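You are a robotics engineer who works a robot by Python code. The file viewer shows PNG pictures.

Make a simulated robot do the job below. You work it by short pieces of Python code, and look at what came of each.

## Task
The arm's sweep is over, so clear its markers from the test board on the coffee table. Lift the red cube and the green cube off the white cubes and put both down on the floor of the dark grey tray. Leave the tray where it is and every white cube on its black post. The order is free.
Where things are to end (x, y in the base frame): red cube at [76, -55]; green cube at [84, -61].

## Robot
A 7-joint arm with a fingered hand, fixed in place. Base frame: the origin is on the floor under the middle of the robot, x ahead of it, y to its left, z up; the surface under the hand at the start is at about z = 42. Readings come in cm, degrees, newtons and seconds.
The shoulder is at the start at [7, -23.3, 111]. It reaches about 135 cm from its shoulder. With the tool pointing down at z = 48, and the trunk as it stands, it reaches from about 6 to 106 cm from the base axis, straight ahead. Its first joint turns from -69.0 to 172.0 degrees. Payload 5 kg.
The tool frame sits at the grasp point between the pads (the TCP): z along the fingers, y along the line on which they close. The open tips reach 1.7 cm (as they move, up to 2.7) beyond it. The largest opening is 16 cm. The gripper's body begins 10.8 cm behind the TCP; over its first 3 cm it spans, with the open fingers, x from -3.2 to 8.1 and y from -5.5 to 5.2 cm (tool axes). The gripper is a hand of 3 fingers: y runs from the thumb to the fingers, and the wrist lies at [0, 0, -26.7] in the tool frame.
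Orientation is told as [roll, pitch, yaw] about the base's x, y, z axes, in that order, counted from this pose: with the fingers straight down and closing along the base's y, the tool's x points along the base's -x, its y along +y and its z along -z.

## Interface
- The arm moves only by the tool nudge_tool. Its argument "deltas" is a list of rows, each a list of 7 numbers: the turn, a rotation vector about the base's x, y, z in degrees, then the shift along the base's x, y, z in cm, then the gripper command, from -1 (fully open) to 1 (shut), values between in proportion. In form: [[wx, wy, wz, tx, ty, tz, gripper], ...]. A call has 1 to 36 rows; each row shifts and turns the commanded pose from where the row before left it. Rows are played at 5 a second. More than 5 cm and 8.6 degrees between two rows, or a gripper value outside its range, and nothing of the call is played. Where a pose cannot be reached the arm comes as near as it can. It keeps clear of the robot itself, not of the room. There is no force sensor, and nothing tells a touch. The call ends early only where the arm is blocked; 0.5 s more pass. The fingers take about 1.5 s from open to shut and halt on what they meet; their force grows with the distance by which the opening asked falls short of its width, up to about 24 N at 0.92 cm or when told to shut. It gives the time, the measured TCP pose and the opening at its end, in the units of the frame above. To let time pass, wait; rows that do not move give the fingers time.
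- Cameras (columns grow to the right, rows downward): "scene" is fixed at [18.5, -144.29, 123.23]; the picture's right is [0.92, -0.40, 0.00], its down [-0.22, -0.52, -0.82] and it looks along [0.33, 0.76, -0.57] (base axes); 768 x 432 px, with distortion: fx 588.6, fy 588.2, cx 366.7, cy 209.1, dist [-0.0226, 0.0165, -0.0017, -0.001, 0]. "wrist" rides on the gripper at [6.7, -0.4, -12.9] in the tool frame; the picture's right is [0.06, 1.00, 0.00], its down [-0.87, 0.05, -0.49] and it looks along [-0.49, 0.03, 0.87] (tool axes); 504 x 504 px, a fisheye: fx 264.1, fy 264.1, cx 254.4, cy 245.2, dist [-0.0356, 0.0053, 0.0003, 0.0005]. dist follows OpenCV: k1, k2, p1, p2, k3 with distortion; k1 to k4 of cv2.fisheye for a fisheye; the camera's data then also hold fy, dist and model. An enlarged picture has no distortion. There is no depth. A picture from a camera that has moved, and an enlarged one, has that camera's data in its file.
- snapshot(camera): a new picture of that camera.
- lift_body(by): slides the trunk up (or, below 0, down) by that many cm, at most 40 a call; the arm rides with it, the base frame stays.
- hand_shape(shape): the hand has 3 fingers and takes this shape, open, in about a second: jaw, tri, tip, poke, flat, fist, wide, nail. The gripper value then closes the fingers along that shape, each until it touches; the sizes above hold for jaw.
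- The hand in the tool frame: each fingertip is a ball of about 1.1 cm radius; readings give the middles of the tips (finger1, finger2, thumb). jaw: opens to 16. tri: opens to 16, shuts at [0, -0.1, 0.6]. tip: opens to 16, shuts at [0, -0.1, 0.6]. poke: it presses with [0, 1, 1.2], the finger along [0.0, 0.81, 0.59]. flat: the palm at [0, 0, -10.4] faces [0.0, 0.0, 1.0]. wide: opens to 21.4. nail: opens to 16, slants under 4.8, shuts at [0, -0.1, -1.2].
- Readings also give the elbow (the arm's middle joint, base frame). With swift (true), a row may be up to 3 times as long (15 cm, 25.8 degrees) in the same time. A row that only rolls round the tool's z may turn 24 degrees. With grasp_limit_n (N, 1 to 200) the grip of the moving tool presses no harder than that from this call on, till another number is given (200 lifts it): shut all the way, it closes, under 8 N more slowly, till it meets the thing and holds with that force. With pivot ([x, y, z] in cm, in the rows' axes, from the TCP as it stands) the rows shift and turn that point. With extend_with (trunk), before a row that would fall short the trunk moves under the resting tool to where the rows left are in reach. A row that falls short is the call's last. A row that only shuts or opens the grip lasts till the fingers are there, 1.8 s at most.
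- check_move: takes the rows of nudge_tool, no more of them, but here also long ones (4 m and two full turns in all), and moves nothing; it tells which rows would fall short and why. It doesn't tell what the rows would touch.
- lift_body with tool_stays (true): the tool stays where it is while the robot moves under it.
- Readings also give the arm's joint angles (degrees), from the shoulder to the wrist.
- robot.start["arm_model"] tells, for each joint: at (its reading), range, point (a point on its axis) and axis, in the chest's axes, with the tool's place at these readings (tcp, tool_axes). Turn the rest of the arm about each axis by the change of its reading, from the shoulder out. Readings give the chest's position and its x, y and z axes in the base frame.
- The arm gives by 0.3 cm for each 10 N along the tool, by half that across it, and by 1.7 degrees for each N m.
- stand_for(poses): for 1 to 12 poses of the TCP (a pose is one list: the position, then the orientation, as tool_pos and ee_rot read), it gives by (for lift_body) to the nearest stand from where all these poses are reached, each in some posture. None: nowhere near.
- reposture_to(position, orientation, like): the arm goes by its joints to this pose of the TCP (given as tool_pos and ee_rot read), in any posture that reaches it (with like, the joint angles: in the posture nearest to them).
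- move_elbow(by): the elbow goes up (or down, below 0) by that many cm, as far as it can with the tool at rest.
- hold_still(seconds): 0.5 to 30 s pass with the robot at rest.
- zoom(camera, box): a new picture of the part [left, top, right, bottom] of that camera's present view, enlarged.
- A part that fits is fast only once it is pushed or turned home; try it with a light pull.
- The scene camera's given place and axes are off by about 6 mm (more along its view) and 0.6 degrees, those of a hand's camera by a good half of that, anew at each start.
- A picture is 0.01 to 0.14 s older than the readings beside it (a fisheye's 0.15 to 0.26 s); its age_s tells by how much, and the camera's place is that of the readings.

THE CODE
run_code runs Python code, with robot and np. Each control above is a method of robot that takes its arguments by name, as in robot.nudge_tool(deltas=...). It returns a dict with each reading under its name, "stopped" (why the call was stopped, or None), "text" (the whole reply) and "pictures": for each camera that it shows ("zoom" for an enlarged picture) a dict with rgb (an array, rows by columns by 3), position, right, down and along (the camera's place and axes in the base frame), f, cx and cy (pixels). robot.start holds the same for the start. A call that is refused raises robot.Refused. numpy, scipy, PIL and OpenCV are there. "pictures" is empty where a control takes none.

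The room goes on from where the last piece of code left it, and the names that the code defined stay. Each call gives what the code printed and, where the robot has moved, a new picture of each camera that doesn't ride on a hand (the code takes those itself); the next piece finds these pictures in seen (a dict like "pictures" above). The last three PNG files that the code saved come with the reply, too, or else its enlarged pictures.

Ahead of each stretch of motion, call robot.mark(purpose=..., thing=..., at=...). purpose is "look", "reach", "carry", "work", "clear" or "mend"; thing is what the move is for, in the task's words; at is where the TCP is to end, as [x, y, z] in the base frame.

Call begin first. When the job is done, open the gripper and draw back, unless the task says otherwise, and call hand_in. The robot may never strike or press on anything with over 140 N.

Request:
begin()

```text
The code runs in /workdir/runs/start0.
time_s: 0.0
tool_pos: [40.31, -56.51, 92.01]
ee_rot: [0.0, 0.0, 0.1]
grip_width: 15.96
shape: jaw
fingertips: [[1.48, 9.03, 0.65], [-1.42, 9.05, 0.69], [0.01, -9.12, 0.53]]
joint angles: [22.1, 115.3, -14.8, 135.6, -79.0, 22.3, 39.6]
elbow: [1.71, -74.76, 133.87]
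trunk travel left (down, up): [-50.0, 44.0]
chest position: [0.33, -0.62, 110.97]
chest axes: [[1.0, 0.0, -0.0014], [0.0, 1.0, 0.0058], [0.0014, -0.0058, 1.0]]
at 0 s; pictures: scene
```

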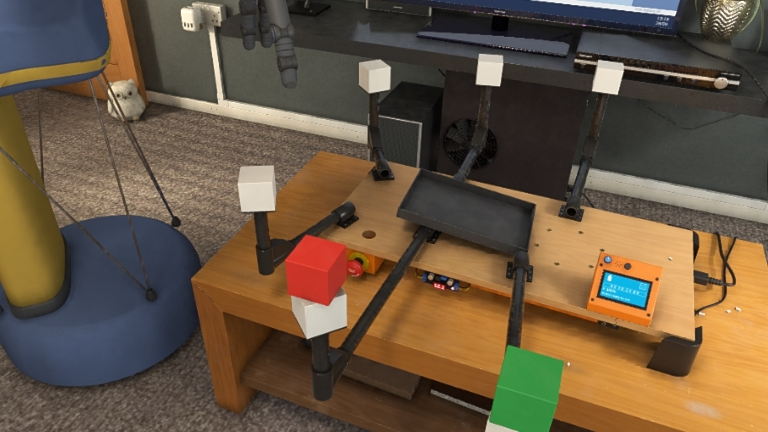

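```python
import json
from PIL import Image
s=robot.start
for k,v in s.items():
    if k!='pictures': print(k, v)
p=s['pictures']['scene']
print({k:v for k,v in p.items() if k!='rgb'})
w=robot.snapshot(camera='wrist')
pw=w['pictures']['wrist']
print({k:v for k,v in pw.items() if k!='rgb'})
Image.fromarray(pw['rgb']).resize((1008,1008),Image.LANCZOS).save('w0.png')
Image.fromarray(p['rgb']).resize((1536,864),Image.LANCZOS).save('s0.png')
```

```text
stopped None
text time_s: 0.0
tool_pos: [40.31, -56.51, 92.01]
ee_rot: [0.0, 0.0, 0.1]
grip_width: 15.96
shape: jaw
fingertips: [[1.48, 9.03, 0.65], [-1.42, 9.05, 0.69], [0.01, -9.12, 0.53]]
joint angles: [22.1, 115.3, -14.8, 135.6, -79.0, 22.3, 39.6]
elbow: [1.71, -74.76, 133.87]
trunk travel left (down, up): [-50.0, 44.0]
chest position: [0.33, -0.62, 110.97]
chest axes: [[1.0, 0.0, -0.0014], [0.0, 1.0, 0.0058], [0.0014, -0.0058, 1.0]]
time_s 0.0
tool_pos [40.31, -56.51, 92.01]
ee_rot [0.0, 0.0, 0.1]
grip_width 15.96
shape jaw
fingertips [[1.48, 9.03, 0.65], [-1.42, 9.05, 0.69], [0.01, -9.12, 0.53]]
joint angles [22.1, 115.3, -14.8, 135.6, -79.0, 22.3, 39.6]
elbow [1.71, -74.76, 133.87]
trunk travel left (down, up) [-50.0, 44.0]
chest position [0.33, -0.62, 110.97]
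chest axes [[1.0, 0.0, -0.0014], [0.0, 1.0, 0.0058], [0.0014, -0.0058, 1.0]]
arm_model {'at': [22.06, 115.28, -14.83, 135.58, -79.03, 22.3, 39.6], 'range': [[-66.0, 170.0], [-23.0, 147.0], [-147.0, 147.0], [2.0, 144.0], [-84.0, 84.0], [-115.0, 115.0], [-172.0, 172.0]], 'point': [[6.85, -13.89, 0.14], [6.85, -22.68, 0.19], [4.13, -37.87, 6.95], [1.51, -73.74, 23.27], [37.78, -52.31, 17.06], [40.07, -55.15, 8.38], [40.08, -55.21, 2.88]], 'axis': [[0.0, -1.0, 0.0058], [-0.9262, -0.0022, -0.3769], [-0.161, -0.9019, 0.4008], [-0.0924, 0.4181, 0.9037], [0.5891, -0.7087, 0.3881], [0.7705, 0.6374, -0.0055], [0.0018, -0.0108, -0.9999]], 'slides': [False, False, False, False, False, False, False], 'tcp': [40.12, -55.44, -18.29], 'tool_axes': [[-1.0, 0.0, -0.0018], [0.0, 0.9999, -0.0108], [0.0018, -0.0108, -0.9999]]}
{'position': array([  18.5 , -144.29,  123.23]), 'right': array([ 0.9178, -0.3971,  0.    ]), 'down': array([-0.2247, -0.5193, -0.8245]), 'along': array([ 0.3274,  0.7567, -0.5659]), 'f': 588.6, 'cx': 366.7, 'cy': 209.1, 'fy': 588.2, 'dist': array([-0.0226,  0.0165, -0.0017, -0.001 ,  0.    ]), 'model': 'radial', 'age_s': 0.027}
{'position': array([ 33.72, -56.85, 104.73]), 'right': array([-6.170e-02,  9.981e-01,  4.000e-04]), 'down': array([0.8694, 0.0536, 0.4912]), 'along': array([ 0.4903,  0.0307, -0.8711]), 'f': 264.1, 'cx': 254.4, 'cy': 245.2, 'fy': 264.1, 'dist': array([-0.0356,  0.0053,  0.0003,  0.0005]), 'model': 'fisheye', 'age_s': 0.194}
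at 0 s; pictures: w0.png, s0.png
```

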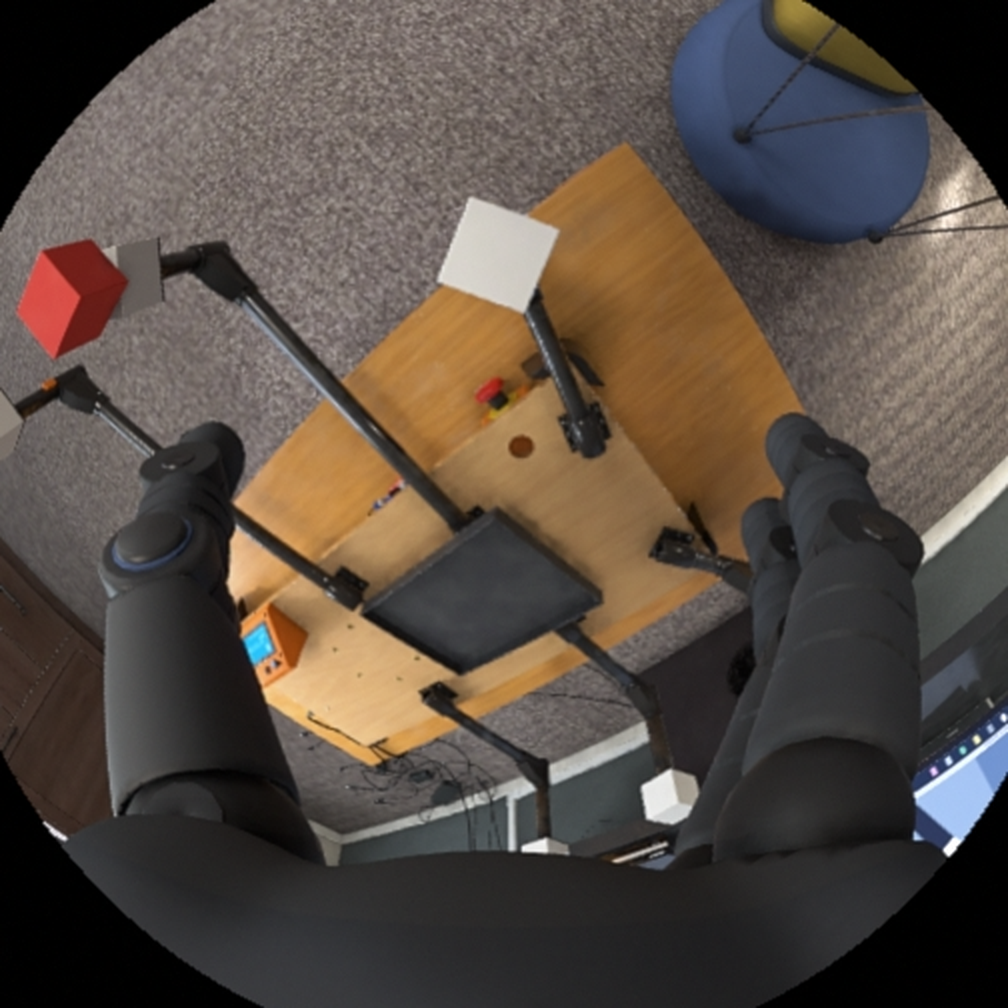

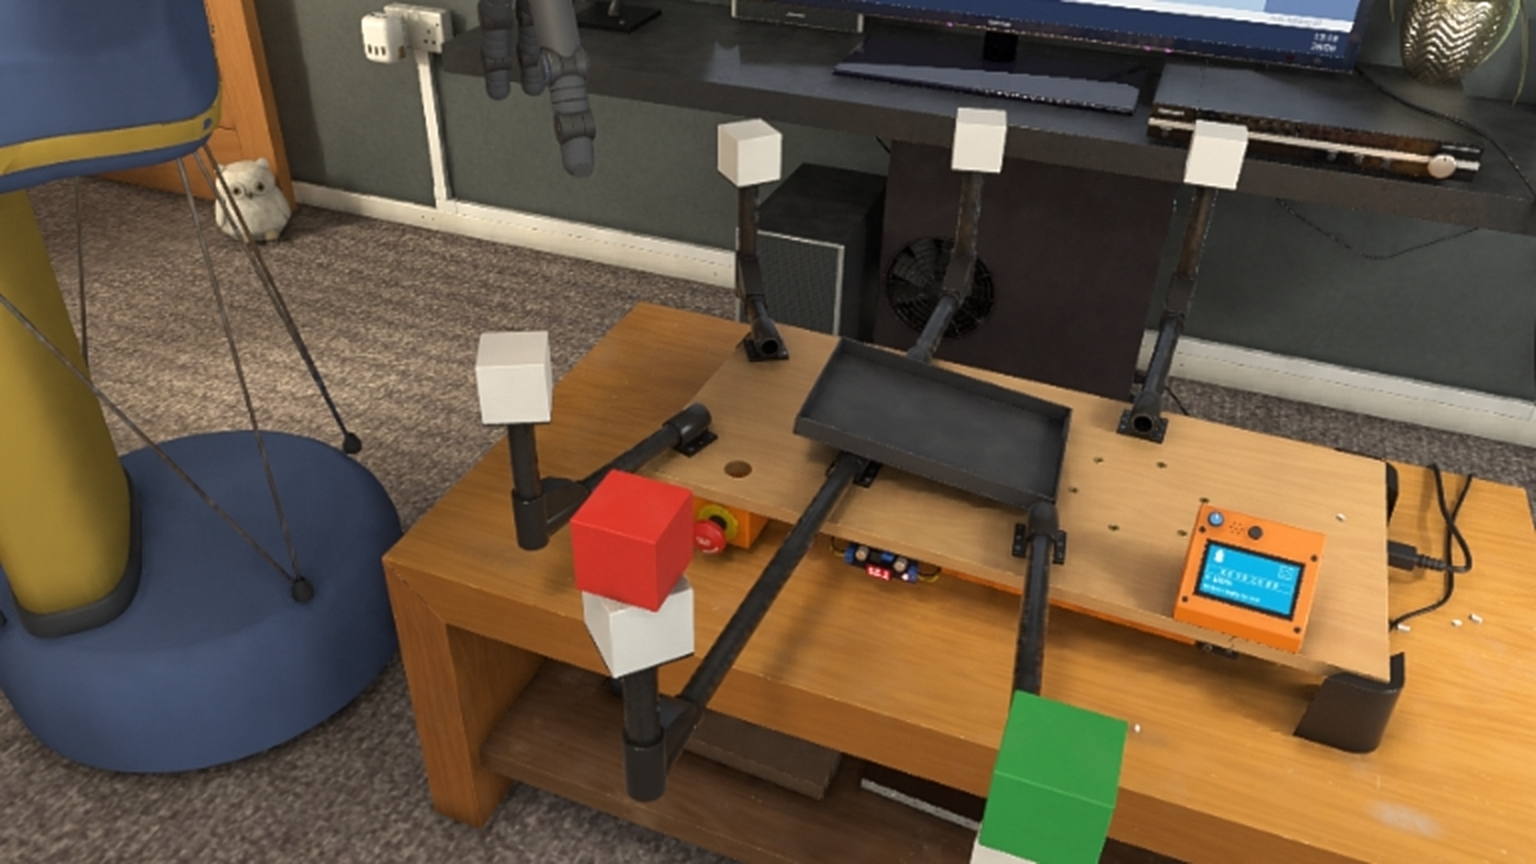

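```python
Z={}
def zoom(name,cam,box):
    r=robot.zoom(camera=cam,box=box)
    z=r['pictures']['zoom']; Z[name]=z
    print(name,z['rgb'].shape,{k:v for k,v in z.items() if k!='rgb'})
    Image.fromarray(z['rgb']).save(name+'.png')
    return z
zoom('zr','scene',[260,225,380,345])
zoom('zg','scene',[470,332,570,432])
zoom('zwr','wrist',[0,100,120,220])
```

```text
zr (435, 768, 3) {'position': array([  18.5 , -144.29,  123.23]), 'right': array([ 0.9178, -0.3971,  0.    ]), 'down': array([-0.2247, -0.5193, -0.8245]), 'along': array([ 0.3274,  0.7567, -0.5659]), 'f': 2126.7, 'cx': 552.9, 'cy': -57.5, 'age_s': 0.027}
zg (435, 768, 3) {'position': array([  18.5 , -144.29,  123.23]), 'right': array([ 0.9178, -0.3971,  0.    ]), 'down': array([-0.2247, -0.5193, -0.8245]), 'along': array([ 0.3274,  0.7567, -0.5659]), 'f': 2524.2, 'cx': -277.5, 'cy': -529.4, 'age_s': 0.027}
zwr (504, 504, 3) {'position': array([ 33.72, -56.85, 104.73]), 'right': array([-6.170e-02,  9.981e-01,  4.000e-04]), 'down': array([0.8694, 0.0536, 0.4912]), 'along': array([ 0.4903,  0.0307, -0.8711]), 'f': 247.2, 'cx': 530.1, 'cy': 530.1, 'age_s': 0.194}
at 0 s; pictures: zr.png, zg.png, zwr.png
```

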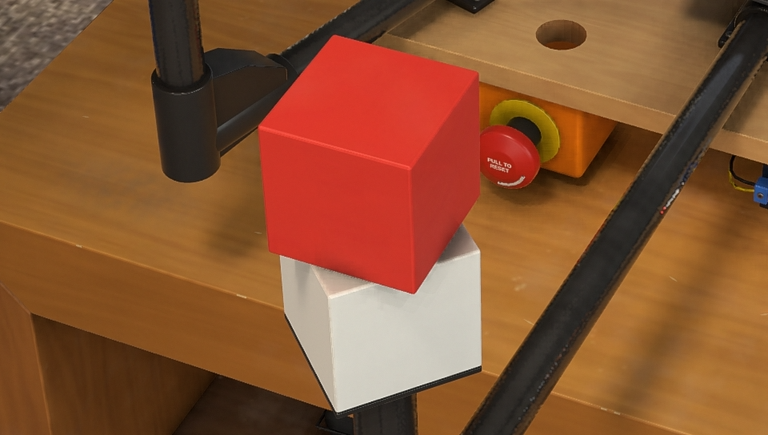

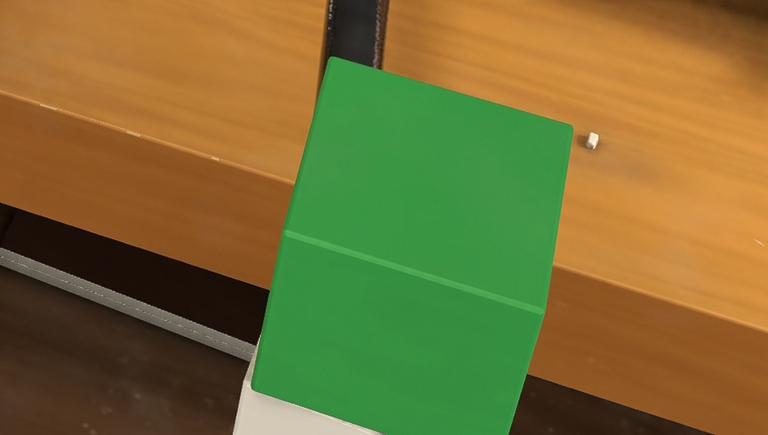

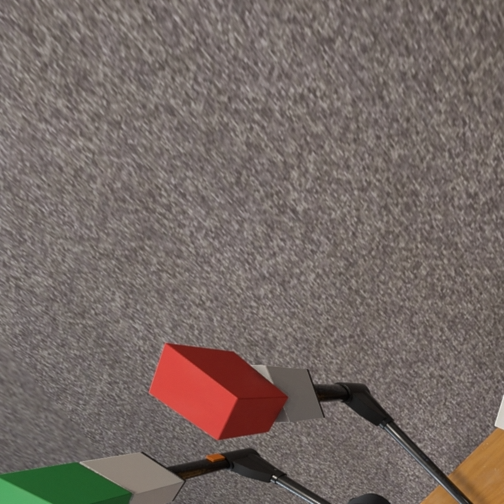

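```python
zoom('zwr2','wrist',[8,115,85,185])
zoom('zwg','wrist',[0,170,40,250])
zoom('zt','scene',[380,160,550,270])
```

```text
zwr2 (504, 504, 3) {'position': array([ 33.72, -56.85, 104.73]), 'right': array([-6.170e-02,  9.981e-01,  4.000e-04]), 'down': array([0.8694, 0.0536, 0.4912]), 'along': array([ 0.4903,  0.0307, -0.8711]), 'f': 546.9, 'cx': 930.6, 'cy': 573.5, 'age_s': 0.194}
zwg (504, 504, 3) {'position': array([ 33.72, -56.85, 104.73]), 'right': array([-6.170e-02,  9.981e-01,  4.000e-04]), 'down': array([0.8694, 0.0536, 0.4912]), 'along': array([ 0.4903,  0.0307, -0.8711]), 'f': 954.5, 'cx': 1547.5, 'cy': 466.9, 'age_s': 0.194}
zt (435, 768, 3) {'position': array([  18.5 , -144.29,  123.23]), 'right': array([ 0.9178, -0.3971,  0.    ]), 'down': array([-0.2247, -0.5193, -0.8245]), 'along': array([ 0.3274,  0.7567, -0.5659]), 'f': 2320.0, 'cx': -4.9, 'cy': 193.7, 'age_s': 0.027}
at 0 s; pictures: zwr2.png, zwg.png, zt.png
```

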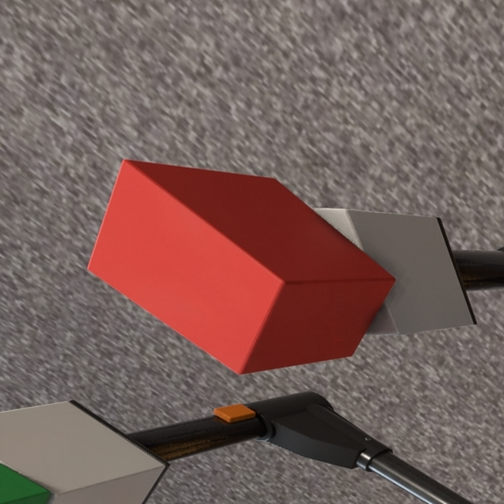

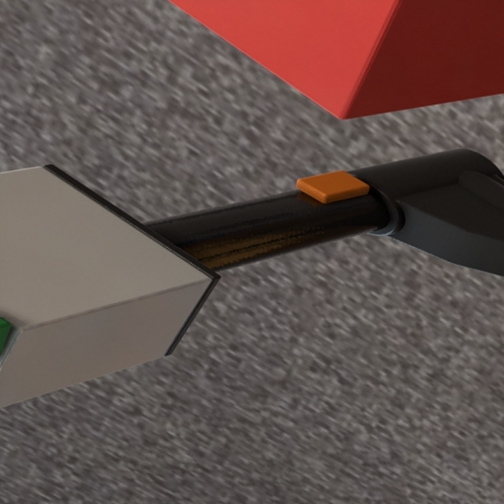

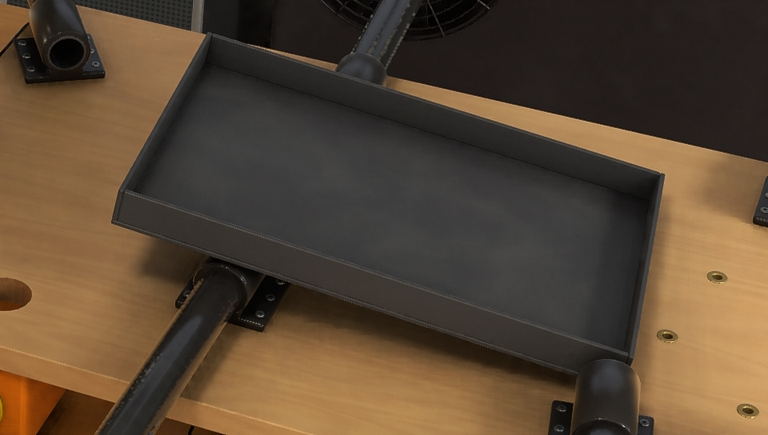

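```python
import cv2
from scipy.optimize import least_squares
from scipy.spatial.transform import Rotation as R
def proj(c,P):
    P=np.atleast_2d(np.array(P,float))-c['position']
    x=P@c['right'];y=P@c['down'];z=P@c['along']
    m=c.get('model')
    if m=='fisheye':
        r=np.hypot(x,y);th=np.arctan2(r,z);k=c['dist']
        td=th*(1+k[0]*th**2+k[1]*th**4+k[2]*th**6+k[3]*th**8)
        return np.c_[c['cx']+c['f']*td*x/r,c['cy']+c['fy']*td*y/r]
    x=x/z;y=y/z
    if m=='radial':
        k1,k2,p1,p2,k3=c['dist'];r2=x*x+y*y;g=1+k1*r2+k2*r2**2+k3*r2**3
        x,y=x*g+2*p1*x*y+p2*(r2+2*x*x),y*g+p1*(r2+2*y*y)+2*p2*x*y
    return np.c_[c['cx']+c['f']*x,c['cy']+c.get('fy',c['f'])*y]
def ray(c,uv):
    u,v=uv;x=(u-c['cx'])/c['f'];y=(v-c['cy'])/c.get('fy',c['f'])
    m=c.get('model')
    if m=='fisheye':
        td=np.hypot(x,y);k=c['dist'];th=td
        for i in range(20): th=td/(1+k[0]*th**2+k[1]*th**4+k[2]*th**6+k[3]*th**8)
        d=np.array([np.sin(th)*x/td,np.sin(th)*y/td,np.cos(th)])
    elif m=='radial':
        K=np.array([[c['f'],0,c['cx']],[0,c['fy'],c['cy']],[0,0,1]])
        q=cv2.undistortPoints(np.array([[[u,v]]],float),K,np.array(c['dist']))[0,0]; d=np.array([q[0],q[1],1])
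    else: d=np.array([x,y,1])
    d=d[0]*c['right']+d[1]*c['down']+d[2]*c['along']
    return d/np.linalg.norm(d)
def tri(*obs):
    A=np.zeros((3,3));b=np.zeros(3)
    for c,uv in obs:
        d=ray(c,uv);M=np.eye(3)-np.outer(d,d);A+=M;b+=M@c['position']
    P=np.linalg.solve(A,b)
    e=[np.linalg.norm(np.cross(P-c['position'],ray(c,uv))) for c,uv in obs]
    return P.round(2),np.round(e,2)
def onz(c,uv,z):
    d=ray(c,uv);return c['position']+d*(z-c['position'][2])/d[2]
zr=Z['zr'];zw=Z['zwr2']
for n,a,b in [('A',(335,35),(286,283)),('B',(479,72),(241,374)),('C',(412,167),(88,269)),('D',(259,126),(125,159)),("D'",(269,251),(276,178)),("B'",(478,197),(352,355))]:
    print(n,tri((zr,a),(zw,b)))
w2=dict(pw)
for n,a,b in [('t1',(209,33),(601,598)),('t2',(664,175),(463,673)),('t3',(631,358),(362,610)),('t4',(120,191),(497,509))]:
    print(n,tri((Z['zt'],a),(pw,((b[0]+.5)/2-.5,(b[1]+.5)/2-.5))))
zoom('zwt','wrist',[170,235,310,355])
```

```text
A (array([ 35.87, -85.15,  77.34]), array([0.3, 0.3]))
B (array([ 39.88, -89.17,  77.36]), array([0.37, 0.37]))
C (array([ 35.83, -93.25,  77.51]), array([0.3, 0.3]))
D (array([ 31.77, -89.22,  77.47]), array([0.25, 0.25]))
D' (array([ 31.72, -89.13,  71.73]), array([0.27, 0.27]))
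B' (array([ 39.77, -89.17,  71.61]), array([0.41, 0.41]))
t1 (array([ 76.14, -42.67,  55.  ]), array([0.23, 0.23]))
t2 (array([ 96.11, -60.1 ,  50.76]), array([0.45, 0.45]))
t3 (array([ 83.29, -74.22,  51.87]), array([0.32, 0.32]))
t4 (array([ 63.61, -56.32,  55.71]), array([0.03, 0.03]))
zwt (504, 504, 3) {'position': array([ 33.72, -56.85, 104.73]), 'right': array([-6.170e-02,  9.981e-01,  4.000e-04]), 'down': array([0.8694, 0.0536, 0.4912]), 'along': array([ 0.4903,  0.0307, -0.8711]), 'f': 860.5, 'cx': 306.7, 'cy': 69.5, 'age_s': 0.194}
at 0 s; pictures: zwt.png
```

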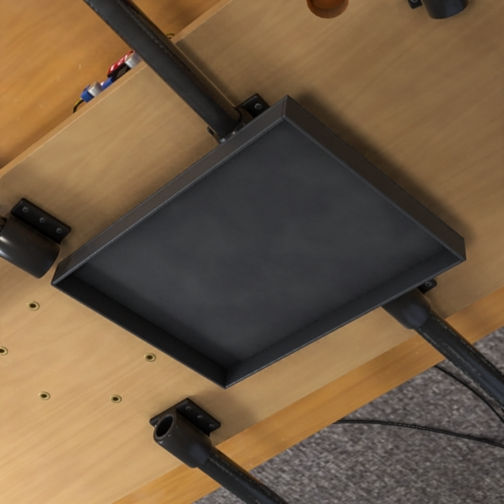

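```python
zt=Z['zt'];zwt=Z['zwt']
T=[]
for n,a,b in [('t1',(209,33),(466,259)),('t2',(664,175),(226,387)),('t3',(631,358),(52,283)),('t4',(120,191),(287,97))]:
    P,e=tri((zt,a),(zwt,b));T.append(P);print(n,P,e)
T=np.array(T);print([np.linalg.norm(T[i]-T[(i+1)%4]).round(2) for i in range(4)])
for n,a,b in [('ins1',(717,277),(116,399)),('ins2',(667,336),(150,357)),('ins2b',(667,336),(33,306)),('ins1b',(717,277),(150,357)),('ins3',(747,411),(2,351))]:
    print(n,tri((zt,a),(zwt,b)))
zoom('zt2','scene',[390,195,460,255])
zoom('zt3','scene',[480,195,550,285])
zoom('zwg2','wrist',[0,140,60,290])
```

```text
t1 [ 76.71 -42.14  54.89] [0.6 0.6]
t2 [ 96.15 -60.22  51.07] [0.71 0.71]
t3 [ 83.46 -74.32  52.26] [0.7 0.7]
t4 [ 63.55 -56.3   55.67] [0.03 0.03]
[np.float64(26.82), np.float64(19.01), np.float64(27.07), np.float64(19.35)]
ins1 (array([ 93.39, -69.54,  52.89]), array([2.44, 2.44]))
ins2 (array([ 93.13, -67.45,  47.92]), array([2.83, 2.83]))
ins2b (array([ 84.35, -75.43,  54.08]), array([0.62, 0.62]))
ins1b (array([ 94.81, -67.25,  49.18]), array([0.76, 0.76]))
ins3 (array([ 88.36, -78.7 ,  52.55]), array([2.57, 2.57]))
zt2 (435, 768, 3) {'position': array([  18.5 , -144.29,  123.23]), 'right': array([ 0.9178, -0.3971,  0.    ]), 'down': array([-0.2247, -0.5193, -0.8245]), 'along': array([ 0.3274,  0.7567, -0.5659]), 'f': 4259.4, 'cx': -38.7, 'cy': 102.1, 'age_s': 0.027}
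zt3 (435, 768, 3) {'position': array([  18.5 , -144.29,  123.23]), 'right': array([ 0.9178, -0.3971,  0.    ]), 'down': array([-0.2247, -0.5193, -0.8245]), 'along': array([ 0.3274,  0.7567, -0.5659]), 'f': 2833.0, 'cx': -331.9, 'cy': 67.9, 'age_s': 0.027}
zwg2 (504, 504, 3) {'position': array([ 33.72, -56.85, 104.73]), 'right': array([-6.170e-02,  9.981e-01,  4.000e-04]), 'down': array([0.8694, 0.0536, 0.4912]), 'along': array([ 0.4903,  0.0307, -0.8711]), 'f': 511.0, 'cx': 930.7, 'cy': 363.2, 'age_s': 0.194}
at 0 s; pictures: zt2.png, zt3.png, zwg2.png
```

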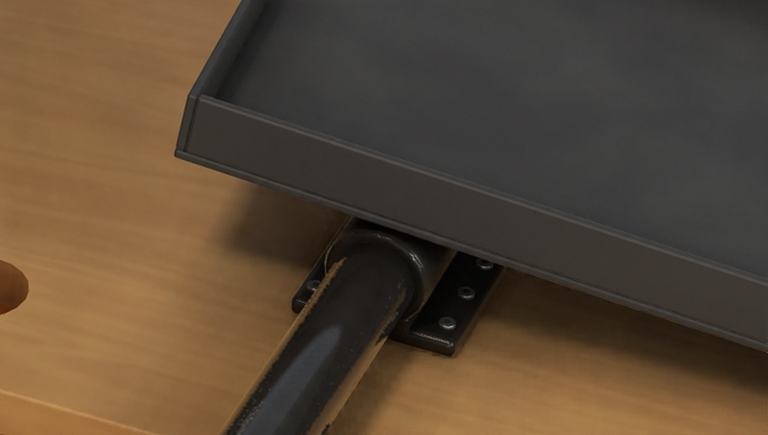

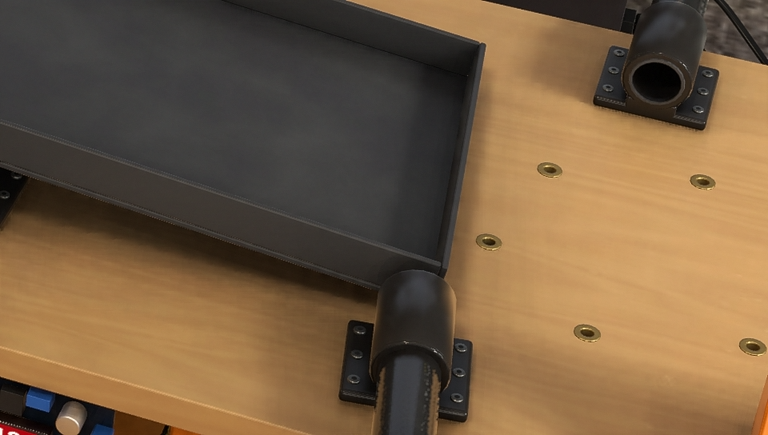

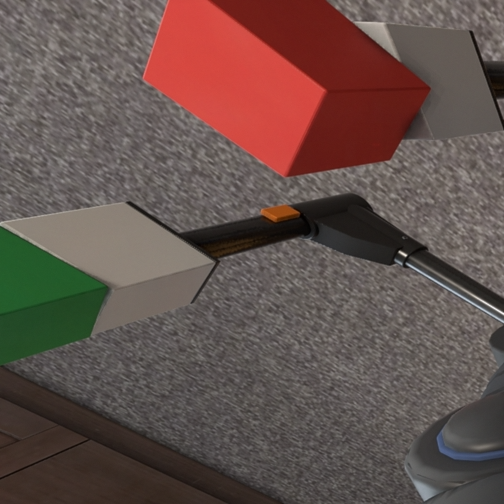

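```python
zt3=Z['zt3']
for uv in [(549,170),(702,182),(488,242),(587,333),(752,347)]:
    P=onz(zt3,uv,49.2);print(P.round(1),proj(zwt,P).round(0))
zoom('zf','scene',[225,0,325,95])
zoom('zwg3','wrist',[0,170,10,330])
zoom('zwc','wrist',[205,85,295,175])
zoom('zc','scene',[220,155,300,225])
def tool2base(pos,rot,p):
    Rm=R.from_euler('xyz',rot,degrees=True).as_matrix()@np.diag([-1,1,-1])
    return np.array(pos)+np.array(p)@Rm.T
ft=tool2base(s['tool_pos'],s['ee_rot'],s['fingertips']);print(ft,proj(Z['zf'],ft),proj(pw,ft)*2+.5)
```

```text
[ 93.7 -67.9  49.2] [[143. 339.]]
[ 99.2 -71.3  49.2] [[108. 380.]]
[ 88.  -71.1  49.2] [[104. 291.]]
[ 88.  -77.6  49.2] [[ 28. 287.]]
[ 93.6 -81.   49.2] [[ -4. 332.]]
zf (435, 768, 3) {'position': array([  18.5 , -144.29,  123.23]), 'right': array([ 0.9178, -0.3971,  0.    ]), 'down': array([-0.2247, -0.5193, -0.8245]), 'along': array([ 0.3274,  0.7567, -0.5659]), 'f': 2686.3, 'cx': 802.8, 'cy': 956.1, 'age_s': 0.027}
zwg3 (504, 504, 3) {'position': array([ 33.72, -56.85, 104.73]), 'right': array([-6.170e-02,  9.981e-01,  4.000e-04]), 'down': array([0.8694, 0.0536, 0.4912]), 'along': array([ 0.4903,  0.0307, -0.8711]), 'f': 489.9, 'cx': 999.0, 'cy': 234.7, 'age_s': 0.194}
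zwc (504, 504, 3) {'position': array([ 33.72, -56.85, 104.73]), 'right': array([-6.170e-02,  9.981e-01,  4.000e-04]), 'down': array([0.8694, 0.0536, 0.4912]), 'along': array([ 0.4903,  0.0307, -0.8711]), 'f': 1136.3, 'cx': 274.8, 'cy': 814.1, 'age_s': 0.194}
zc (435, 768, 3) {'position': array([  18.5 , -144.29,  123.23]), 'right': array([ 0.9178, -0.3971,  0.    ]), 'down': array([-0.2247, -0.5193, -0.8245]), 'along': array([ 0.3274,  0.7567, -0.5659]), 'f': 3654.6, 'cx': 1046.7, 'cy': 335.8, 'age_s': 0.027}
[[ 38.81424194 -47.48259684  91.36      ]
 [ 41.71420262 -47.45753542  91.32      ]
 [ 40.31591741 -65.63000356  91.48      ]] [[259.78690779 172.76135349]
 [337.22679503 163.45701196]
 [446.88073767 334.8557803 ]] [[800.47494275 438.13614372]
 [775.76753148 516.91638828]
 [215.19412876 451.00938315]]
at 0 s; pictures: zwg3.png, zwc.png, zc.png
```

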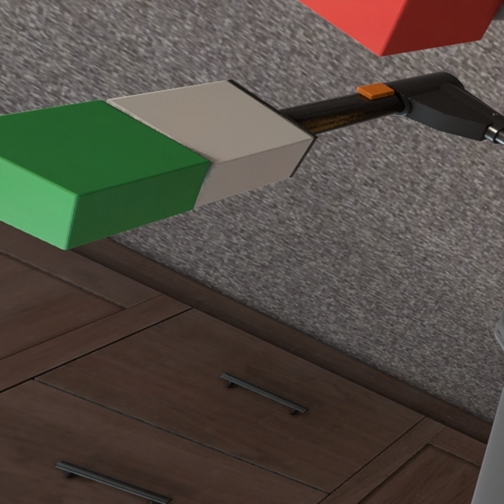

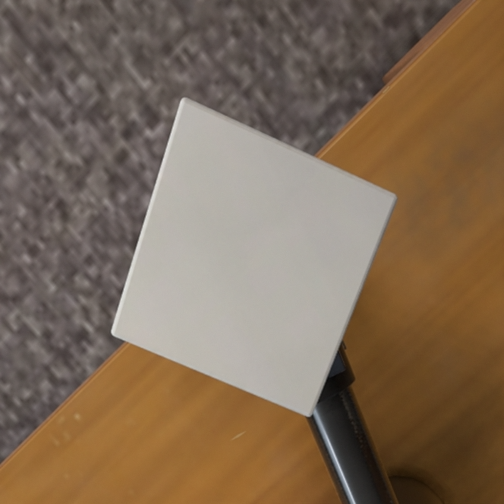

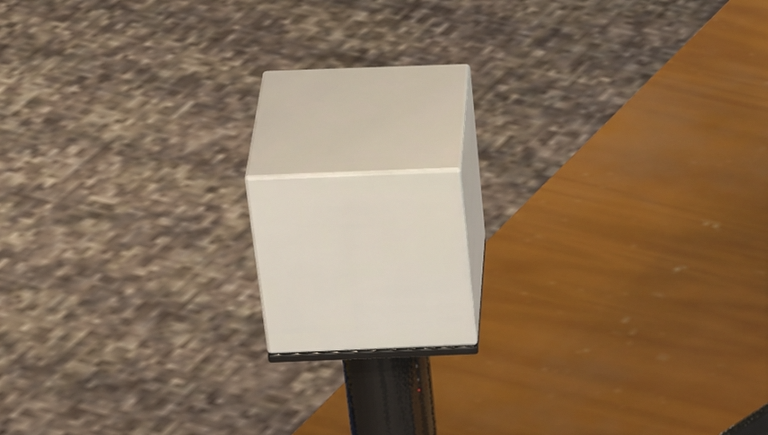

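View /workdir/runs/start0/zf.png

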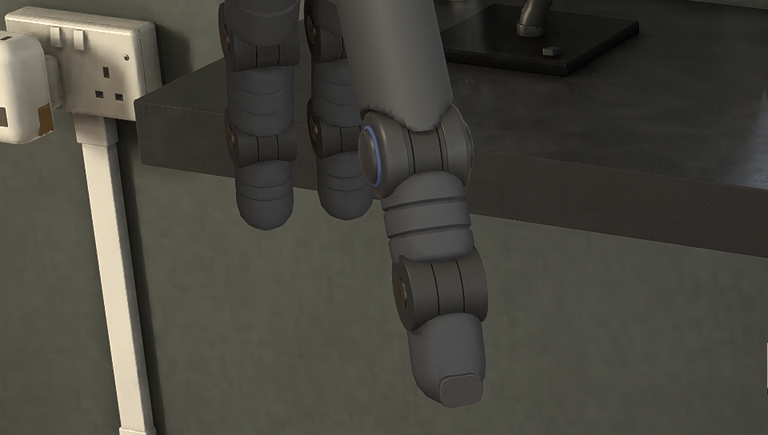

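```python
def adj(c,d):
    c=dict(c);Rm=R.from_rotvec(np.radians(d[3:6])).as_matrix()
    c['position']=c['position']+d[:3]
    for k in('right','down','along'): c[k]=Rm@c[k]
    return c
def cube(p,sg):
    x,y,z,yaw,a=p; Rm=R.from_euler('z',yaw,degrees=True).as_matrix()
    return np.array([x,y,z])+(np.array(sg,float)*(a/2-0.04))@Rm.T
def trayp(p,sg):
    Rm=R.from_euler('xyz',p[3:6],degrees=True).as_matrix()
    return p[:3]+(np.array(sg,float)*np.array([p[6]/2,p[7]/2,p[8]]))@Rm.T
# local x ~ scene right, local y ~ away
obs=[]
def O(obj,sg,cam,uv,sig=1.5): obs.append((obj,sg,cam,np.array(uv,float),sig))
for sg,uv in [((-1,1,1),(335,35)),((1,1,1),(479,72)),((1,-1,1),(412,167)),((-1,-1,1),(259,126)),((-1,-1,-1),(269,251)),((1,-1,-1),(414,293))]: O('r',sg,'zr',uv)
for sg,uv in [((-1,1,1),(286,283)),((1,1,1),(241,374)),((1,-1,1),(88,269)),((-1,-1,1),(125,159)),((-1,-1,-1),(276,178)),((-1,1,-1),(396,279)),((1,1,-1),(352,355))]: O('r',sg,'zwr2',uv)
for sg,uv in [((-1,1,1),(329,56)),((1,1,1),(574,125)),((1,-1,1),(544,312)),((-1,-1,1),(285,233)),((-1,-1,-1),(251,388))]: O('g',sg,'zg',uv)
for sg,uv in [((-1,1,1),(76,194)),((1,1,1),(66,250)),((-1,-1,-1),(105,100)),((-1,1,-1),(210,162)),((1,1,-1),(194,209))]: O('g',sg,'zwg3',uv,2)
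for sg,uv in [((-1,1,1),(263,71)),((1,1,1),(470,64)),((1,-1,1),(461,168)),((-1,-1,1),(246,175)),((-1,-1,-1),(269,352)),((1,-1,-1),(477,344))]: O('w',sg,'zc',uv,2)
for sg,uv in [((-1,1,1),(397,198)),((1,1,1),(310,416)),((1,-1,1),(111,333)),((-1,-1,1),(182,97))]: O('w',sg,'zwc',uv)
for sg,a,b in [((-1,1,0),(209,33),(466,259)),((1,1,0),(664,175),(226,387)),((1,-1,0),(632,359),(52,283)),((-1,-1,0),(119,191),(287,96))]:
    O('t',sg,'zt',a);O('t',sg,'zwt',b)
O('t',(-1,-1,-1),'zt',(111,222));O('t',(-1,-1,-1),'zt2',(175,154),2);O('t',(-1,-1,0),'zt2',(189,93),2)
for i,(a,b) in enumerate([((549,170),(150,357)),((702,182),(116,399)),((587,333),(33,306)),((752,347),(2,351))]):
    O('i',i,'zt3',a,1);O('i',i,'zwt',b,1)
for i,uv in enumerate([(266,202),(345,192),(448,370)]): O('f',i,'zf',uv,4)
def unpack(v): return dict(ds=v[:6],dw=v[6:12],r=v[12:17],g=v[17:22],w=v[22:27],t=v[27:36],i=v[36:45])
def res(v):
    u=unpack(v);out=[]
    for obj,sg,cam,uv,sig in obs:
        c=adj(Z[cam],u['dw'] if cam.startswith('zw') else u['ds'])
        if obj in 'rgw': P=cube(u[obj],sg)
        elif obj=='t': P=trayp(u['t'],sg)
        elif obj=='i': P=np.r_[u['i'][2*sg:2*sg+2],u['i'][8]]
        else: P=ft[sg]
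        out+=list((proj(c,P)[0]-uv)/sig)
    out+=list(u['ds']/np.array([.5,.5,.5,.45,.45,.45]))+list(u['dw']/np.array([.25,.25,.25,.3,.3,.3]))
    return np.array(out)
v0=np.r_[np.zeros(12),35.8,-89.2,74.5,-45,5.7,50,-110,74.5,-40,5.7,38,-57,68,-20,5.7,80,-58,53.5,0,8,-42,27,19,2.5,93.7,-67.9,99.2,-71.3,88,-77.6,93.6,-81,49.2]
sol=least_squares(res,v0);U=unpack(sol.x)
sd=unpack(np.sqrt(np.diag(np.linalg.inv(sol.jac.T@sol.jac))))
for k in U: print(k,U[k].round(2),sd[k].round(2))
print(np.sqrt(np.mean(sol.fun**2)),np.abs(sol.fun).max())
for sg in [(-1,1,0),(1,1,0),(1,-1,0),(-1,-1,0),(-1,1,-1),(1,1,-1),(1,-1,-1),(-1,-1,-1)]: print(sg,trayp(U['t'],sg).round(2))
```

```text
ds [ 0.12  0.37  0.62 -0.01 -0.75  0.31] [0.32 0.44 0.28 0.14 0.14 0.19]
dw [-0.09  0.08  0.28  0.35 -0.07 -0.01] [0.1  0.24 0.15 0.17 0.14 0.19]
r [ 36.02 -88.47  75.17 -44.99   5.77] [0.15 0.23 0.21 0.31 0.04]
g [  49.38 -114.76   75.18  -44.75    5.76] [0.24 0.31 0.25 0.31 0.04]
w [ 35.82 -57.07  69.2  -18.22   5.83] [0.11 0.26 0.22 0.29 0.04]
t [ 79.97 -57.86  54.76  -2.8    8.01 -42.32  26.81  18.95   1.9 ] [0.33 0.33 0.34 0.39 0.24 0.26 0.18 0.2  0.07]
i [ 94.73 -66.73 100.43 -70.02  89.06 -76.58  94.73 -79.86  50.44] [0.43 0.34 0.46 0.35 0.39 0.31 0.43 0.32 0.38]
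1.0876300939345442 9.436346619346912
(-1, 1, 0) [ 76.48 -41.88  56.17]
(1, 1, 0) [ 96.11 -59.75  52.43]
(1, -1, 0) [ 83.46 -73.83  53.35]
(-1, -1, 0) [ 63.83 -55.96  57.09]
(-1, 1, -1) [ 76.22 -41.77  54.29]
(1, 1, -1) [ 95.85 -59.64  50.55]
(1, -1, -1) [ 83.2  -73.72  51.47]
(-1, -1, -1) [ 63.57 -55.85  55.2 ]
at 0 s; pictures: none, as the robot has not moved
```

```python
f=sol.fun
for i,o in enumerate(obs):
    if np.abs(f[2*i:2*i+2]).max()>1.5: print(o,f[2*i:2*i+2].round(1))
sol=least_squares(res,sol.x,loss='cauchy',f_scale=1.0);U=unpack(sol.x)
for k in U: print(k,U[k].round(2))
for sg in [(-1,1,0),(1,1,0),(1,-1,0),(-1,-1,0),(-1,1,-1),(1,1,-1),(1,-1,-1),(-1,-1,-1)]: print(sg,trayp(U['t'],sg).round(2))
sc=adj(p,U['ds']);wc=adj(pw,U['dw'])
def h(uv): return ((uv[0]+.5)/2-.5,(uv[1]+.5)/2-.5)
print('white far1',tri((sc,h((979,140))),(wc,h((670,797)))))
print('white far2',tri((sc,h((1217,155))),(wc,h((545,858)))))
for uv in [(750,152),(979,140),(1217,155)]: print(onz(sc,h(uv),69.2).round(1))
print('holder near',tri((adj(Z['zt2'],U['ds']),(385,235)),(adj(zwt,U['dw']),(232,115))))
print('holder far',tri((adj(zt,U['ds']),(362,60)),(adj(zwt,U['dw']),(412,312))))
```

```text
('g', (-1, -1, -1), 'zwg3', array([105., 100.]), 2) [-1.7  0. ]
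('t', (-1, 1, 0), 'zwt', array([466., 259.]), 1.5) [ 0.4 -1.7]
('t', (-1, -1, 0), 'zwt', array([287.,  96.]), 1.5) [-0.6  9.4]
('t', (-1, -1, 0), 'zt2', array([189.,  93.]), 2) [-1.5  2.8]
ds [-0.04  0.15  0.7   0.01 -0.79  0.25]
dw [-0.22  0.03  0.02  0.24 -0.24  0.08]
r [ 36.02 -88.47  75.08 -45.07   5.77]
g [  49.41 -114.88   75.08  -44.69    5.78]
w [ 35.78 -57.18  69.25 -18.09   5.81]
t [ 80.11 -57.92  54.75  -2.95   8.31 -42.27  26.84  18.85   2.05]
i [ 94.91 -66.8  100.63 -70.09  89.21 -76.67  94.9  -79.95  50.38]
(-1, 1, 0) [ 76.56 -41.98  56.21]
(1, 1, 0) [ 96.21 -59.84  52.33]
(1, -1, 0) [ 83.66 -73.86  53.29]
(-1, -1, 0) [ 64.   -56.    57.17]
(-1, 1, -1) [ 76.27 -41.85  54.18]
(1, 1, -1) [ 95.93 -59.72  50.31]
(1, -1, -1) [ 83.37 -73.74  51.27]
(-1, -1, -1) [ 63.71 -55.88  55.15]
white far1 (array([100.64, -29.6 ,  71.98]), array([0.05, 0.05]))
white far2 (array([124.1 , -44.79,  72.19]), array([0.18, 0.18]))
[ 76.  -16.5  69.2]
[105.1 -23.4  69.2]
[130.6 -38.7  69.2]
holder near (array([ 67.74, -59.86,  53.29]), array([0.8, 0.8]))
holder far (array([ 85.27, -44.68,  53.61]), array([0.35, 0.35]))
at 0 s; pictures: none, as the robot has not moved
```

```python
from scipy.interpolate import CubicSpline
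from scipy.spatial.transform import Slerp
def E(e): return R.from_euler('xyz',e,degrees=True)
def gv(wd): return float(np.clip(1-2*wd/16,-1,1))
state=dict(pos=np.array(s['tool_pos']),rot=np.array(s['ee_rot']))
def bez(pts,n=400):
    pts=np.array(pts,float);t=np.linspace(0,1,n)[:,None]
    from math import comb
    m=len(pts)-1
    return sum(comb(m,i)*t**i*(1-t)**(m-i)*pts[i] for i in range(m+1))
def plan(ctrl,rot1,g0,g1,n,rspan=(0,1),gspan=(0,1),p0=None,r0=None):
    p0=state['pos'] if p0 is None else np.array(p0,float); r0=state['rot'] if r0 is None else r0
    C=bez([p0]+list(ctrl));L=np.r_[0,np.cumsum(np.linalg.norm(np.diff(C,axis=0),axis=1))]
    t=np.linspace(0,1,n+1);u=t*t*(3-2*t)
    P=np.c_[[np.interp(u*L[-1],L,C[:,k]) for k in range(3)]].T
    ru=np.clip((u-rspan[0])/(rspan[1]-rspan[0]),0,1);gu=np.clip((u-gspan[0])/(gspan[1]-gspan[0]),0,1)
    Rs=Slerp([0,1],R.concatenate([E(r0),E(rot1)]))(ru)
    rows=[list(np.degrees((Rs[i+1]*Rs[i].inv()).as_rotvec()))+list(P[i+1]-P[i])+[g0+(g1-g0)*gu[i+1]] for i in range(n)]
    rows=[[float(x) for x in r] for r in rows]
    a=np.array(rows);print('max step',np.linalg.norm(a[:,3:6],axis=1).max().round(2),np.linalg.norm(a[:,:3],axis=1).max().round(2))
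    return rows,P
def go(rows,**k):
    r=robot.nudge_tool(deltas=rows,**k);print(r['text']);print('stopped',r['stopped'])
    state['pos']=np.array(r['tool_pos']);state['rot']=np.array(r['ee_rot']);state['r']=r
    return r
way=[([36,-88.5,85],[0,0,-45]),([36,-88.5,76.5],[0,0,-45]),([36,-88.5,83],[0,0,-45]),([76.5,-55,65],[-3,8.3,-42.3]),([76.5,-55,57.5],[-3,8.3,-42.3]),([76.5,-55,68],[-3,8.3,-42.3]),([49.4,-114.9,85],[0,0,-45]),([49.4,-114.9,76.5],[0,0,-45]),([49.4,-114.9,83],[0,0,-45]),([84.5,-61,65],[-3,8.3,-42.3]),([84.5,-61,56],[-3,8.3,-42.3])]
rows=[];pp=state['pos'];rr=state['rot']
for q,e in way:
    rows.append([float(x) for x in list(np.degrees((E(e)*E(rr).inv()).as_rotvec()))+list(np.array(q)-pp)+[0]]);pp=np.array(q);rr=e
print(robot.check_move(deltas=rows)['text'])
```

```text
would fall short: row 10, 11 (row 10: joint 1, 2 at its end (1 is at the shoulder); short by 1.0 cm and 0.0 degrees; another posture of the arm reaches the last pose; with extend_with the robot looks for a place from which the rows are in reach)
fingertips at the last pose, as now bent (base frame): [[89.3, -53.2, 55.0], [91.5, -55.2, 54.6], [78.3, -67.7, 56.0]]
at 0 s; pictures: scene
```

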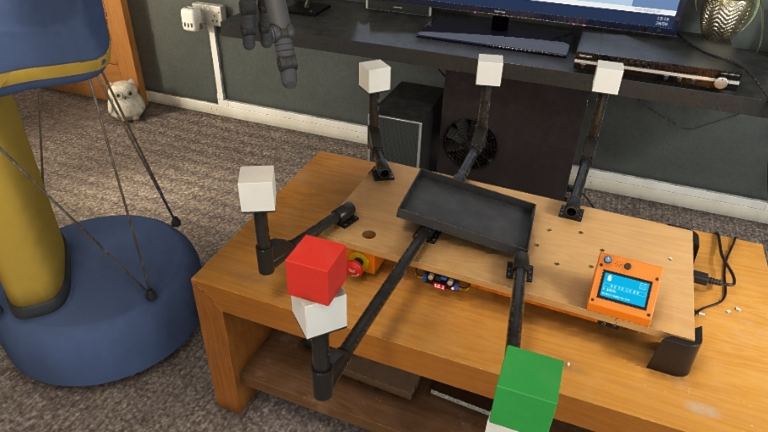

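```python
def chk(way,p0=None,r0=None):
    rows=[];pp=state['pos'] if p0 is None else p0;rr=state['rot']
    for q,e in way:
        rows.append([float(x) for x in list(np.degrees((E(e)*E(rr).inv()).as_rotvec()))+list(np.array(q)-pp)+[0]]);pp=np.array(q);rr=e
    try:
        r=robot.check_move(deltas=rows);print(r['text'].split('\n')[0]);return r
    except robot.Refused as e: print('ref',e)
TR=[-3,8.3,-42.3]
def seqR(y=-45,tr=TR): return [([36,-88.5,85],[0,0,y]),([36,-88.5,76.5],[0,0,y]),([36,-88.5,83],[0,0,y]),([76.5,-55,65],tr),([76.5,-55,57.5],tr),([76.5,-55,68],tr)]
def seqG(y=-45,tr=TR): return [([49.4,-114.9,85],[0,0,y]),([49.4,-114.9,76.5],[0,0,y]),([49.4,-114.9,83],[0,0,y]),([84.5,-61,65],tr),([84.5,-61,56],tr),([84.5,-61,68],tr)]
r=chk(seqG()+seqR()); print(r.keys())
chk(seqR()); chk(seqG())
am=s['arm_model']
def fk(q):
    Rm=np.eye(3);t=np.zeros(3);pts=[]
    for i in range(7):
        a=np.array(am['axis'][i]);pt=np.array(am['point'][i]);Ri=R.from_rotvec(a/np.linalg.norm(a)*np.radians(q[i]-am['at'][i])).as_matrix()
        pts.append(Rm@pt+t)
        t=Rm@(pt-Ri@pt)+t;Rm=Rm@Ri
    return Rm@np.array(am['tcp'])+t,Rm@np.array(am['tool_axes']).T,np.array(pts)
CH=np.array(s['chest position']);CA=np.array(s['chest axes']).T
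def fkb(q,dz=0):
    a,b,c=fk(q);return CA@a+CH+[0,0,dz],CA@b,c@CA.T+CH+[0,0,dz]
print(fkb(am['at']))
lo,hi=np.array(am['range']).T
def ik(P,e,q0,dz=0,w=0.01):
    Rt=E(e).as_matrix()@np.diag([-1,1,-1])
    def f(q):
        a,b,_=fkb(q,dz);return np.r_[a-P,np.degrees(R.from_matrix(b@Rt.T).as_rotvec())*.5,w*(q-q0)]
    o=least_squares(f,np.clip(q0,lo+.1,hi-.1),bounds=(lo,hi));return o.x,np.abs(o.fun[:6]).max()
def sim(way,dz=0,q=None):
    q=np.array(am['at']) if q is None else q;pp=state['pos'];rr=state['rot']
    for P,e in way:
        n=int(np.linalg.norm(np.array(P)-pp)/4)+1
        for k in range(1,n+1):
            q,er=ik(pp+(np.array(P)-pp)*k/n,np.array(rr)+(np.array(e)-rr)*k/n,q,dz)
        pp=np.array(P);rr=np.array(e);print(P,q.round(0),round(er,2),fkb(q,dz)[2][3].round(0))
sim(seqR()+seqG())
```

```text
would fall short: row 4, 5, 6 (row 4: joint 1, 2 at its end (1 is at the shoulder); short by 0.8 cm and 0.0 degrees; another posture of the arm reaches the last pose; with extend_with the robot looks for a place from which the rows are in reach)
dict_keys(['stopped', 'text', 'would fall short', 'fingertips at the last pose, as now bent (base frame)', 'pictures'])
every row is in reach
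would fall short: row 4, 5, 6 (row 4: joint 1, 2 at its end (1 is at the shoulder); short by 0.8 cm and 0.0 degrees; another posture of the arm reaches the last pose; with extend_with the robot looks for a place from which the rows are in reach)
(array([ 40.424394, -55.953918,  92.30228 ]), array([[-1.00000252e+00, -1.51200000e-05,  4.00140000e-04],
       [ 1.04400000e-05,  9.99962640e-01, -5.00058000e-03],
       [-4.00000000e-04, -5.00058000e-03, -9.99965160e-01]]), array([[  7.180196, -14.510812, 111.019848],
       [  7.180266, -23.301102, 111.018866],
       [  4.46973 , -38.53031 , 117.694572],
       [  1.872578, -74.494966, 133.810194],
       [ 38.133884, -53.028948, 127.67371 ],
       [ 40.411732, -55.818604, 118.974032],
       [ 40.414032, -55.846704, 113.47367 ]]))
[36, -88.5, 85] [ 31. 118. -50. 101. -70.  20.  41.] 0.0 [ -3. -74. 133.]
[36, -88.5, 76.5] [ 31. 114. -57. 102. -64.  16.  43.] 0.0 [ -2. -76. 129.]
[36, -88.5, 83] [ 31. 117. -51. 102. -68.  19.  42.] 0.0 [ -3. -75. 132.]
[76.5, -55, 65] [-65. 135.  28.  85. -53.  29.  78.] 0.0 [ 46. -62. 125.]
[76.5, -55, 57.5] [-66. 147.   6.  85. -23.  33.  93.] 0.14 [ 52. -54. 127.]
[76.5, -55, 68] [-56. 147.   5.  88. -28.  38.  92.] 0.0 [ 49. -54. 134.]
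[49.4, -114.9, 85] [-41. 123. -35.  50. -18.  64.  55.] 0.0 [ 28. -72. 130.]
[49.4, -114.9, 76.5] [-49. 119. -29.  49. -16.  59.  57.] 0.0 [ 29. -73. 126.]
[49.4, -114.9, 83] [-43. 122. -34.  50. -18.  62.  55.] 0.0 [ 28. -72. 129.]
[84.5, -61, 65] [-66. 147.   9.  71. -30.  45.  85.] 0.41 [ 52. -53. 127.]
[84.5, -61, 56] [-66. 147.   2.  78. -17.  35.  94.] 3.46 [ 52. -54. 127.]
[84.5, -61, 68] [-65. 147.  10.  70. -35.  47.  82.] 0.0 [ 52. -53. 128.]
at 0 s; pictures: scene
```

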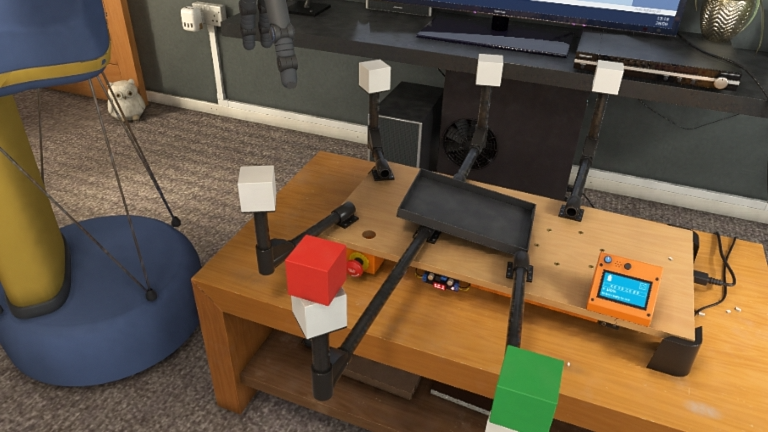

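```python
print(robot.stand_for(poses=[list(q)+list(e) for q,e in seqR()+seqG()])['text'])
for dz in (-8,-12,-16):
    print('dz',dz);sim(seqR()+seqG(),dz)
print('elbow down')
q,er=ik(np.array([36,-88.5,88]),[0,0,-45],np.array([0,70,10,100,-70,20,40.]));print(q.round(),er)
sv=dict(state);state['pos']=np.array([36,-88.5,88]);state['rot']=np.array([0,0,-45])
sim(seqR()+seqG(),0,q);state.update(sv)
```

```text
by: -10.0
dz -8
[36, -88.5, 85] [ 31. 120. -43. 100. -78.  24.  38.] 0.0 [ -4. -73. 127.]
[36, -88.5, 76.5] [ 33. 117. -51. 101. -72.  19.  41.] 0.0 [ -3. -75. 123.]
[36, -88.5, 83] [ 32. 120. -45. 100. -77.  23.  39.] 0.0 [ -4. -73. 126.]
[76.5, -55, 65] [-58. 135.  27.  87. -58.  32.  77.] 0.0 [ 43. -62. 122.]
[76.5, -55, 57.5] [-64. 135.  28.  85. -53.  29.  78.] 0.0 [ 45. -62. 118.]
[76.5, -55, 68] [-55. 135.  27.  87. -60.  33.  76.] 0.0 [ 43. -62. 124.]
[49.4, -114.9, 85] [-46. 121. -19.  35. -60.  67.  19.] 0.01 [ 30. -72. 120.]
[49.4, -114.9, 76.5] [-48. 117. -11.  38. -57.  59.  22.] 0.0 [ 28. -74. 117.]
[49.4, -114.9, 83] [-46. 120. -17.  36. -59.  65.  20.] 0.0 [ 29. -72. 120.]
[84.5, -61, 65] [-65. 141.  25.  68. -57.  42.  68.] 0.0 [ 49. -57. 119.]
[84.5, -61, 56] [-66. 147.   8.  72. -28.  44.  86.] 0.7 [ 52. -53. 119.]
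[84.5, -61, 68] [-58. 147.  10.  71. -41.  50.  79.] 0.0 [ 50. -53. 125.]
dz -12
[36, -88.5, 85] [ 30. 121. -39.  98. -82.  26.  37.] 0.0 [ -4. -72. 124.]
[36, -88.5, 76.5] [ 33. 118. -47. 101. -75.  21.  40.] 0.0 [ -4. -74. 121.]
[36, -88.5, 83] [ 31. 121. -41.  99. -80.  25.  38.] 0.0 [ -4. -73. 123.]
[76.5, -55, 65] [-54. 135.  26.  87. -59.  34.  76.] 0.0 [ 42. -62. 120.]
[76.5, -55, 57.5] [-60. 135.  27.  86. -55.  31.  78.] 0.0 [ 44. -62. 116.]
[76.5, -55, 68] [-51. 136.  25.  87. -61.  35.  75.] 0.0 [ 42. -61. 122.]
[49.4, -114.9, 85] [-45. 123. -24.  33. -59.  72.  19.] 0.01 [ 30. -71. 118.]
[49.4, -114.9, 76.5] [-46. 119. -16.  37. -57.  62.  22.] 0.0 [ 29. -73. 115.]
[49.4, -114.9, 83] [-45. 122. -22.  35. -59.  70.  20.] 0.0 [ 30. -71. 117.]
[84.5, -61, 65] [-61. 142.  23.  68. -58.  44.  67.] 0.0 [ 48. -57. 118.]
[84.5, -61, 56] [-66. 144.  16.  69. -43.  45.  77.] 0.01 [ 51. -55. 115.]
[84.5, -61, 68] [-56. 146.  13.  71. -48.  50.  74.] 0.0 [ 48. -54. 122.]
dz -16
[36, -88.5, 85] [ 27. 124. -35.  97. -83.  29.  35.] 0.0 [ -4. -71. 123.]
[36, -88.5, 76.5] [ 31. 120. -43. 100. -77.  24.  39.] 0.0 [ -4. -73. 119.]
[36, -88.5, 83] [ 28. 123. -37.  98. -81.  28.  36.] 0.0 [ -4. -72. 122.]
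[76.5, -55, 65] [-50. 136.  24.  88. -60.  36.  76.] 0.0 [ 41. -61. 119.]
[76.5, -55, 57.5] [-56. 136.  25.  87. -56.  33.  78.] 0.0 [ 43. -61. 115.]
[76.5, -55, 68] [-48. 137.  23.  87. -62.  38.  75.] 0.0 [ 41. -61. 121.]
[49.4, -114.9, 85] [-44. 125. -29.  32. -56.  78.  20.] 0.01 [ 31. -70. 115.]
[49.4, -114.9, 76.5] [-44. 121. -21.  37. -56.  67.  22.] 0.0 [ 29. -72. 113.]
[49.4, -114.9, 83] [-44. 125. -27.  34. -56.  75.  21.] 0.0 [ 31. -71. 115.]
[84.5, -61, 65] [-58. 143.  20.  69. -59.  47.  67.] 0.0 [ 48. -56. 116.]
[84.5, -61, 56] [-65. 142.  23.  68. -54.  43.  70.] 0.0 [ 49. -57. 111.]
[84.5, -61, 68] [-56. 144.  19.  69. -60.  49.  66.] 0.0 [ 47. -55. 118.]
elbow down
[ 27. 121. -47. 101. -69.  24.  42.] 0.020269280053087663
[36, -88.5, 85] [ 28. 119. -49. 102. -67.  22.  42.] 0.0 [ -2. -74. 134.]
[36, -88.5, 76.5] [ 28. 115. -56. 102. -61.  17.  44.] 0.0 [ -1. -75. 131.]
[36, -88.5, 83] [ 28. 119. -51. 102. -66.  20.  43.] 0.0 [ -2. -74. 134.]
[76.5, -55, 65] [-65. 135.  28.  85. -53.  29.  78.] 0.0 [ 46. -62. 125.]
[76.5, -55, 57.5] [-66. 147.   6.  85. -23.  33.  93.] 0.14 [ 52. -54. 127.]
[76.5, -55, 68] [-56. 147.   5.  88. -28.  38.  92.] 0.0 [ 49. -54. 134.]
[49.4, -114.9, 85] [-41. 123. -35.  50. -18.  64.  55.] 0.0 [ 28. -72. 130.]
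[49.4, -114.9, 76.5] [-49. 119. -29.  49. -16.  59.  57.] 0.0 [ 29. -73. 126.]
[49.4, -114.9, 83] [-43. 122. -34.  50. -18.  62.  55.] 0.0 [ 28. -72. 129.]
[84.5, -61, 65] [-66. 147.   9.  71. -30.  45.  85.] 0.41 [ 52. -53. 127.]
[84.5, -61, 56] [-66. 147.   2.  78. -17.  35.  94.] 3.46 [ 52. -54. 127.]
[84.5, -61, 68] [-65. 147.  10.  70. -35.  47.  82.] 0.0 [ 52. -53. 128.]
at 0 s; pictures: scene
```

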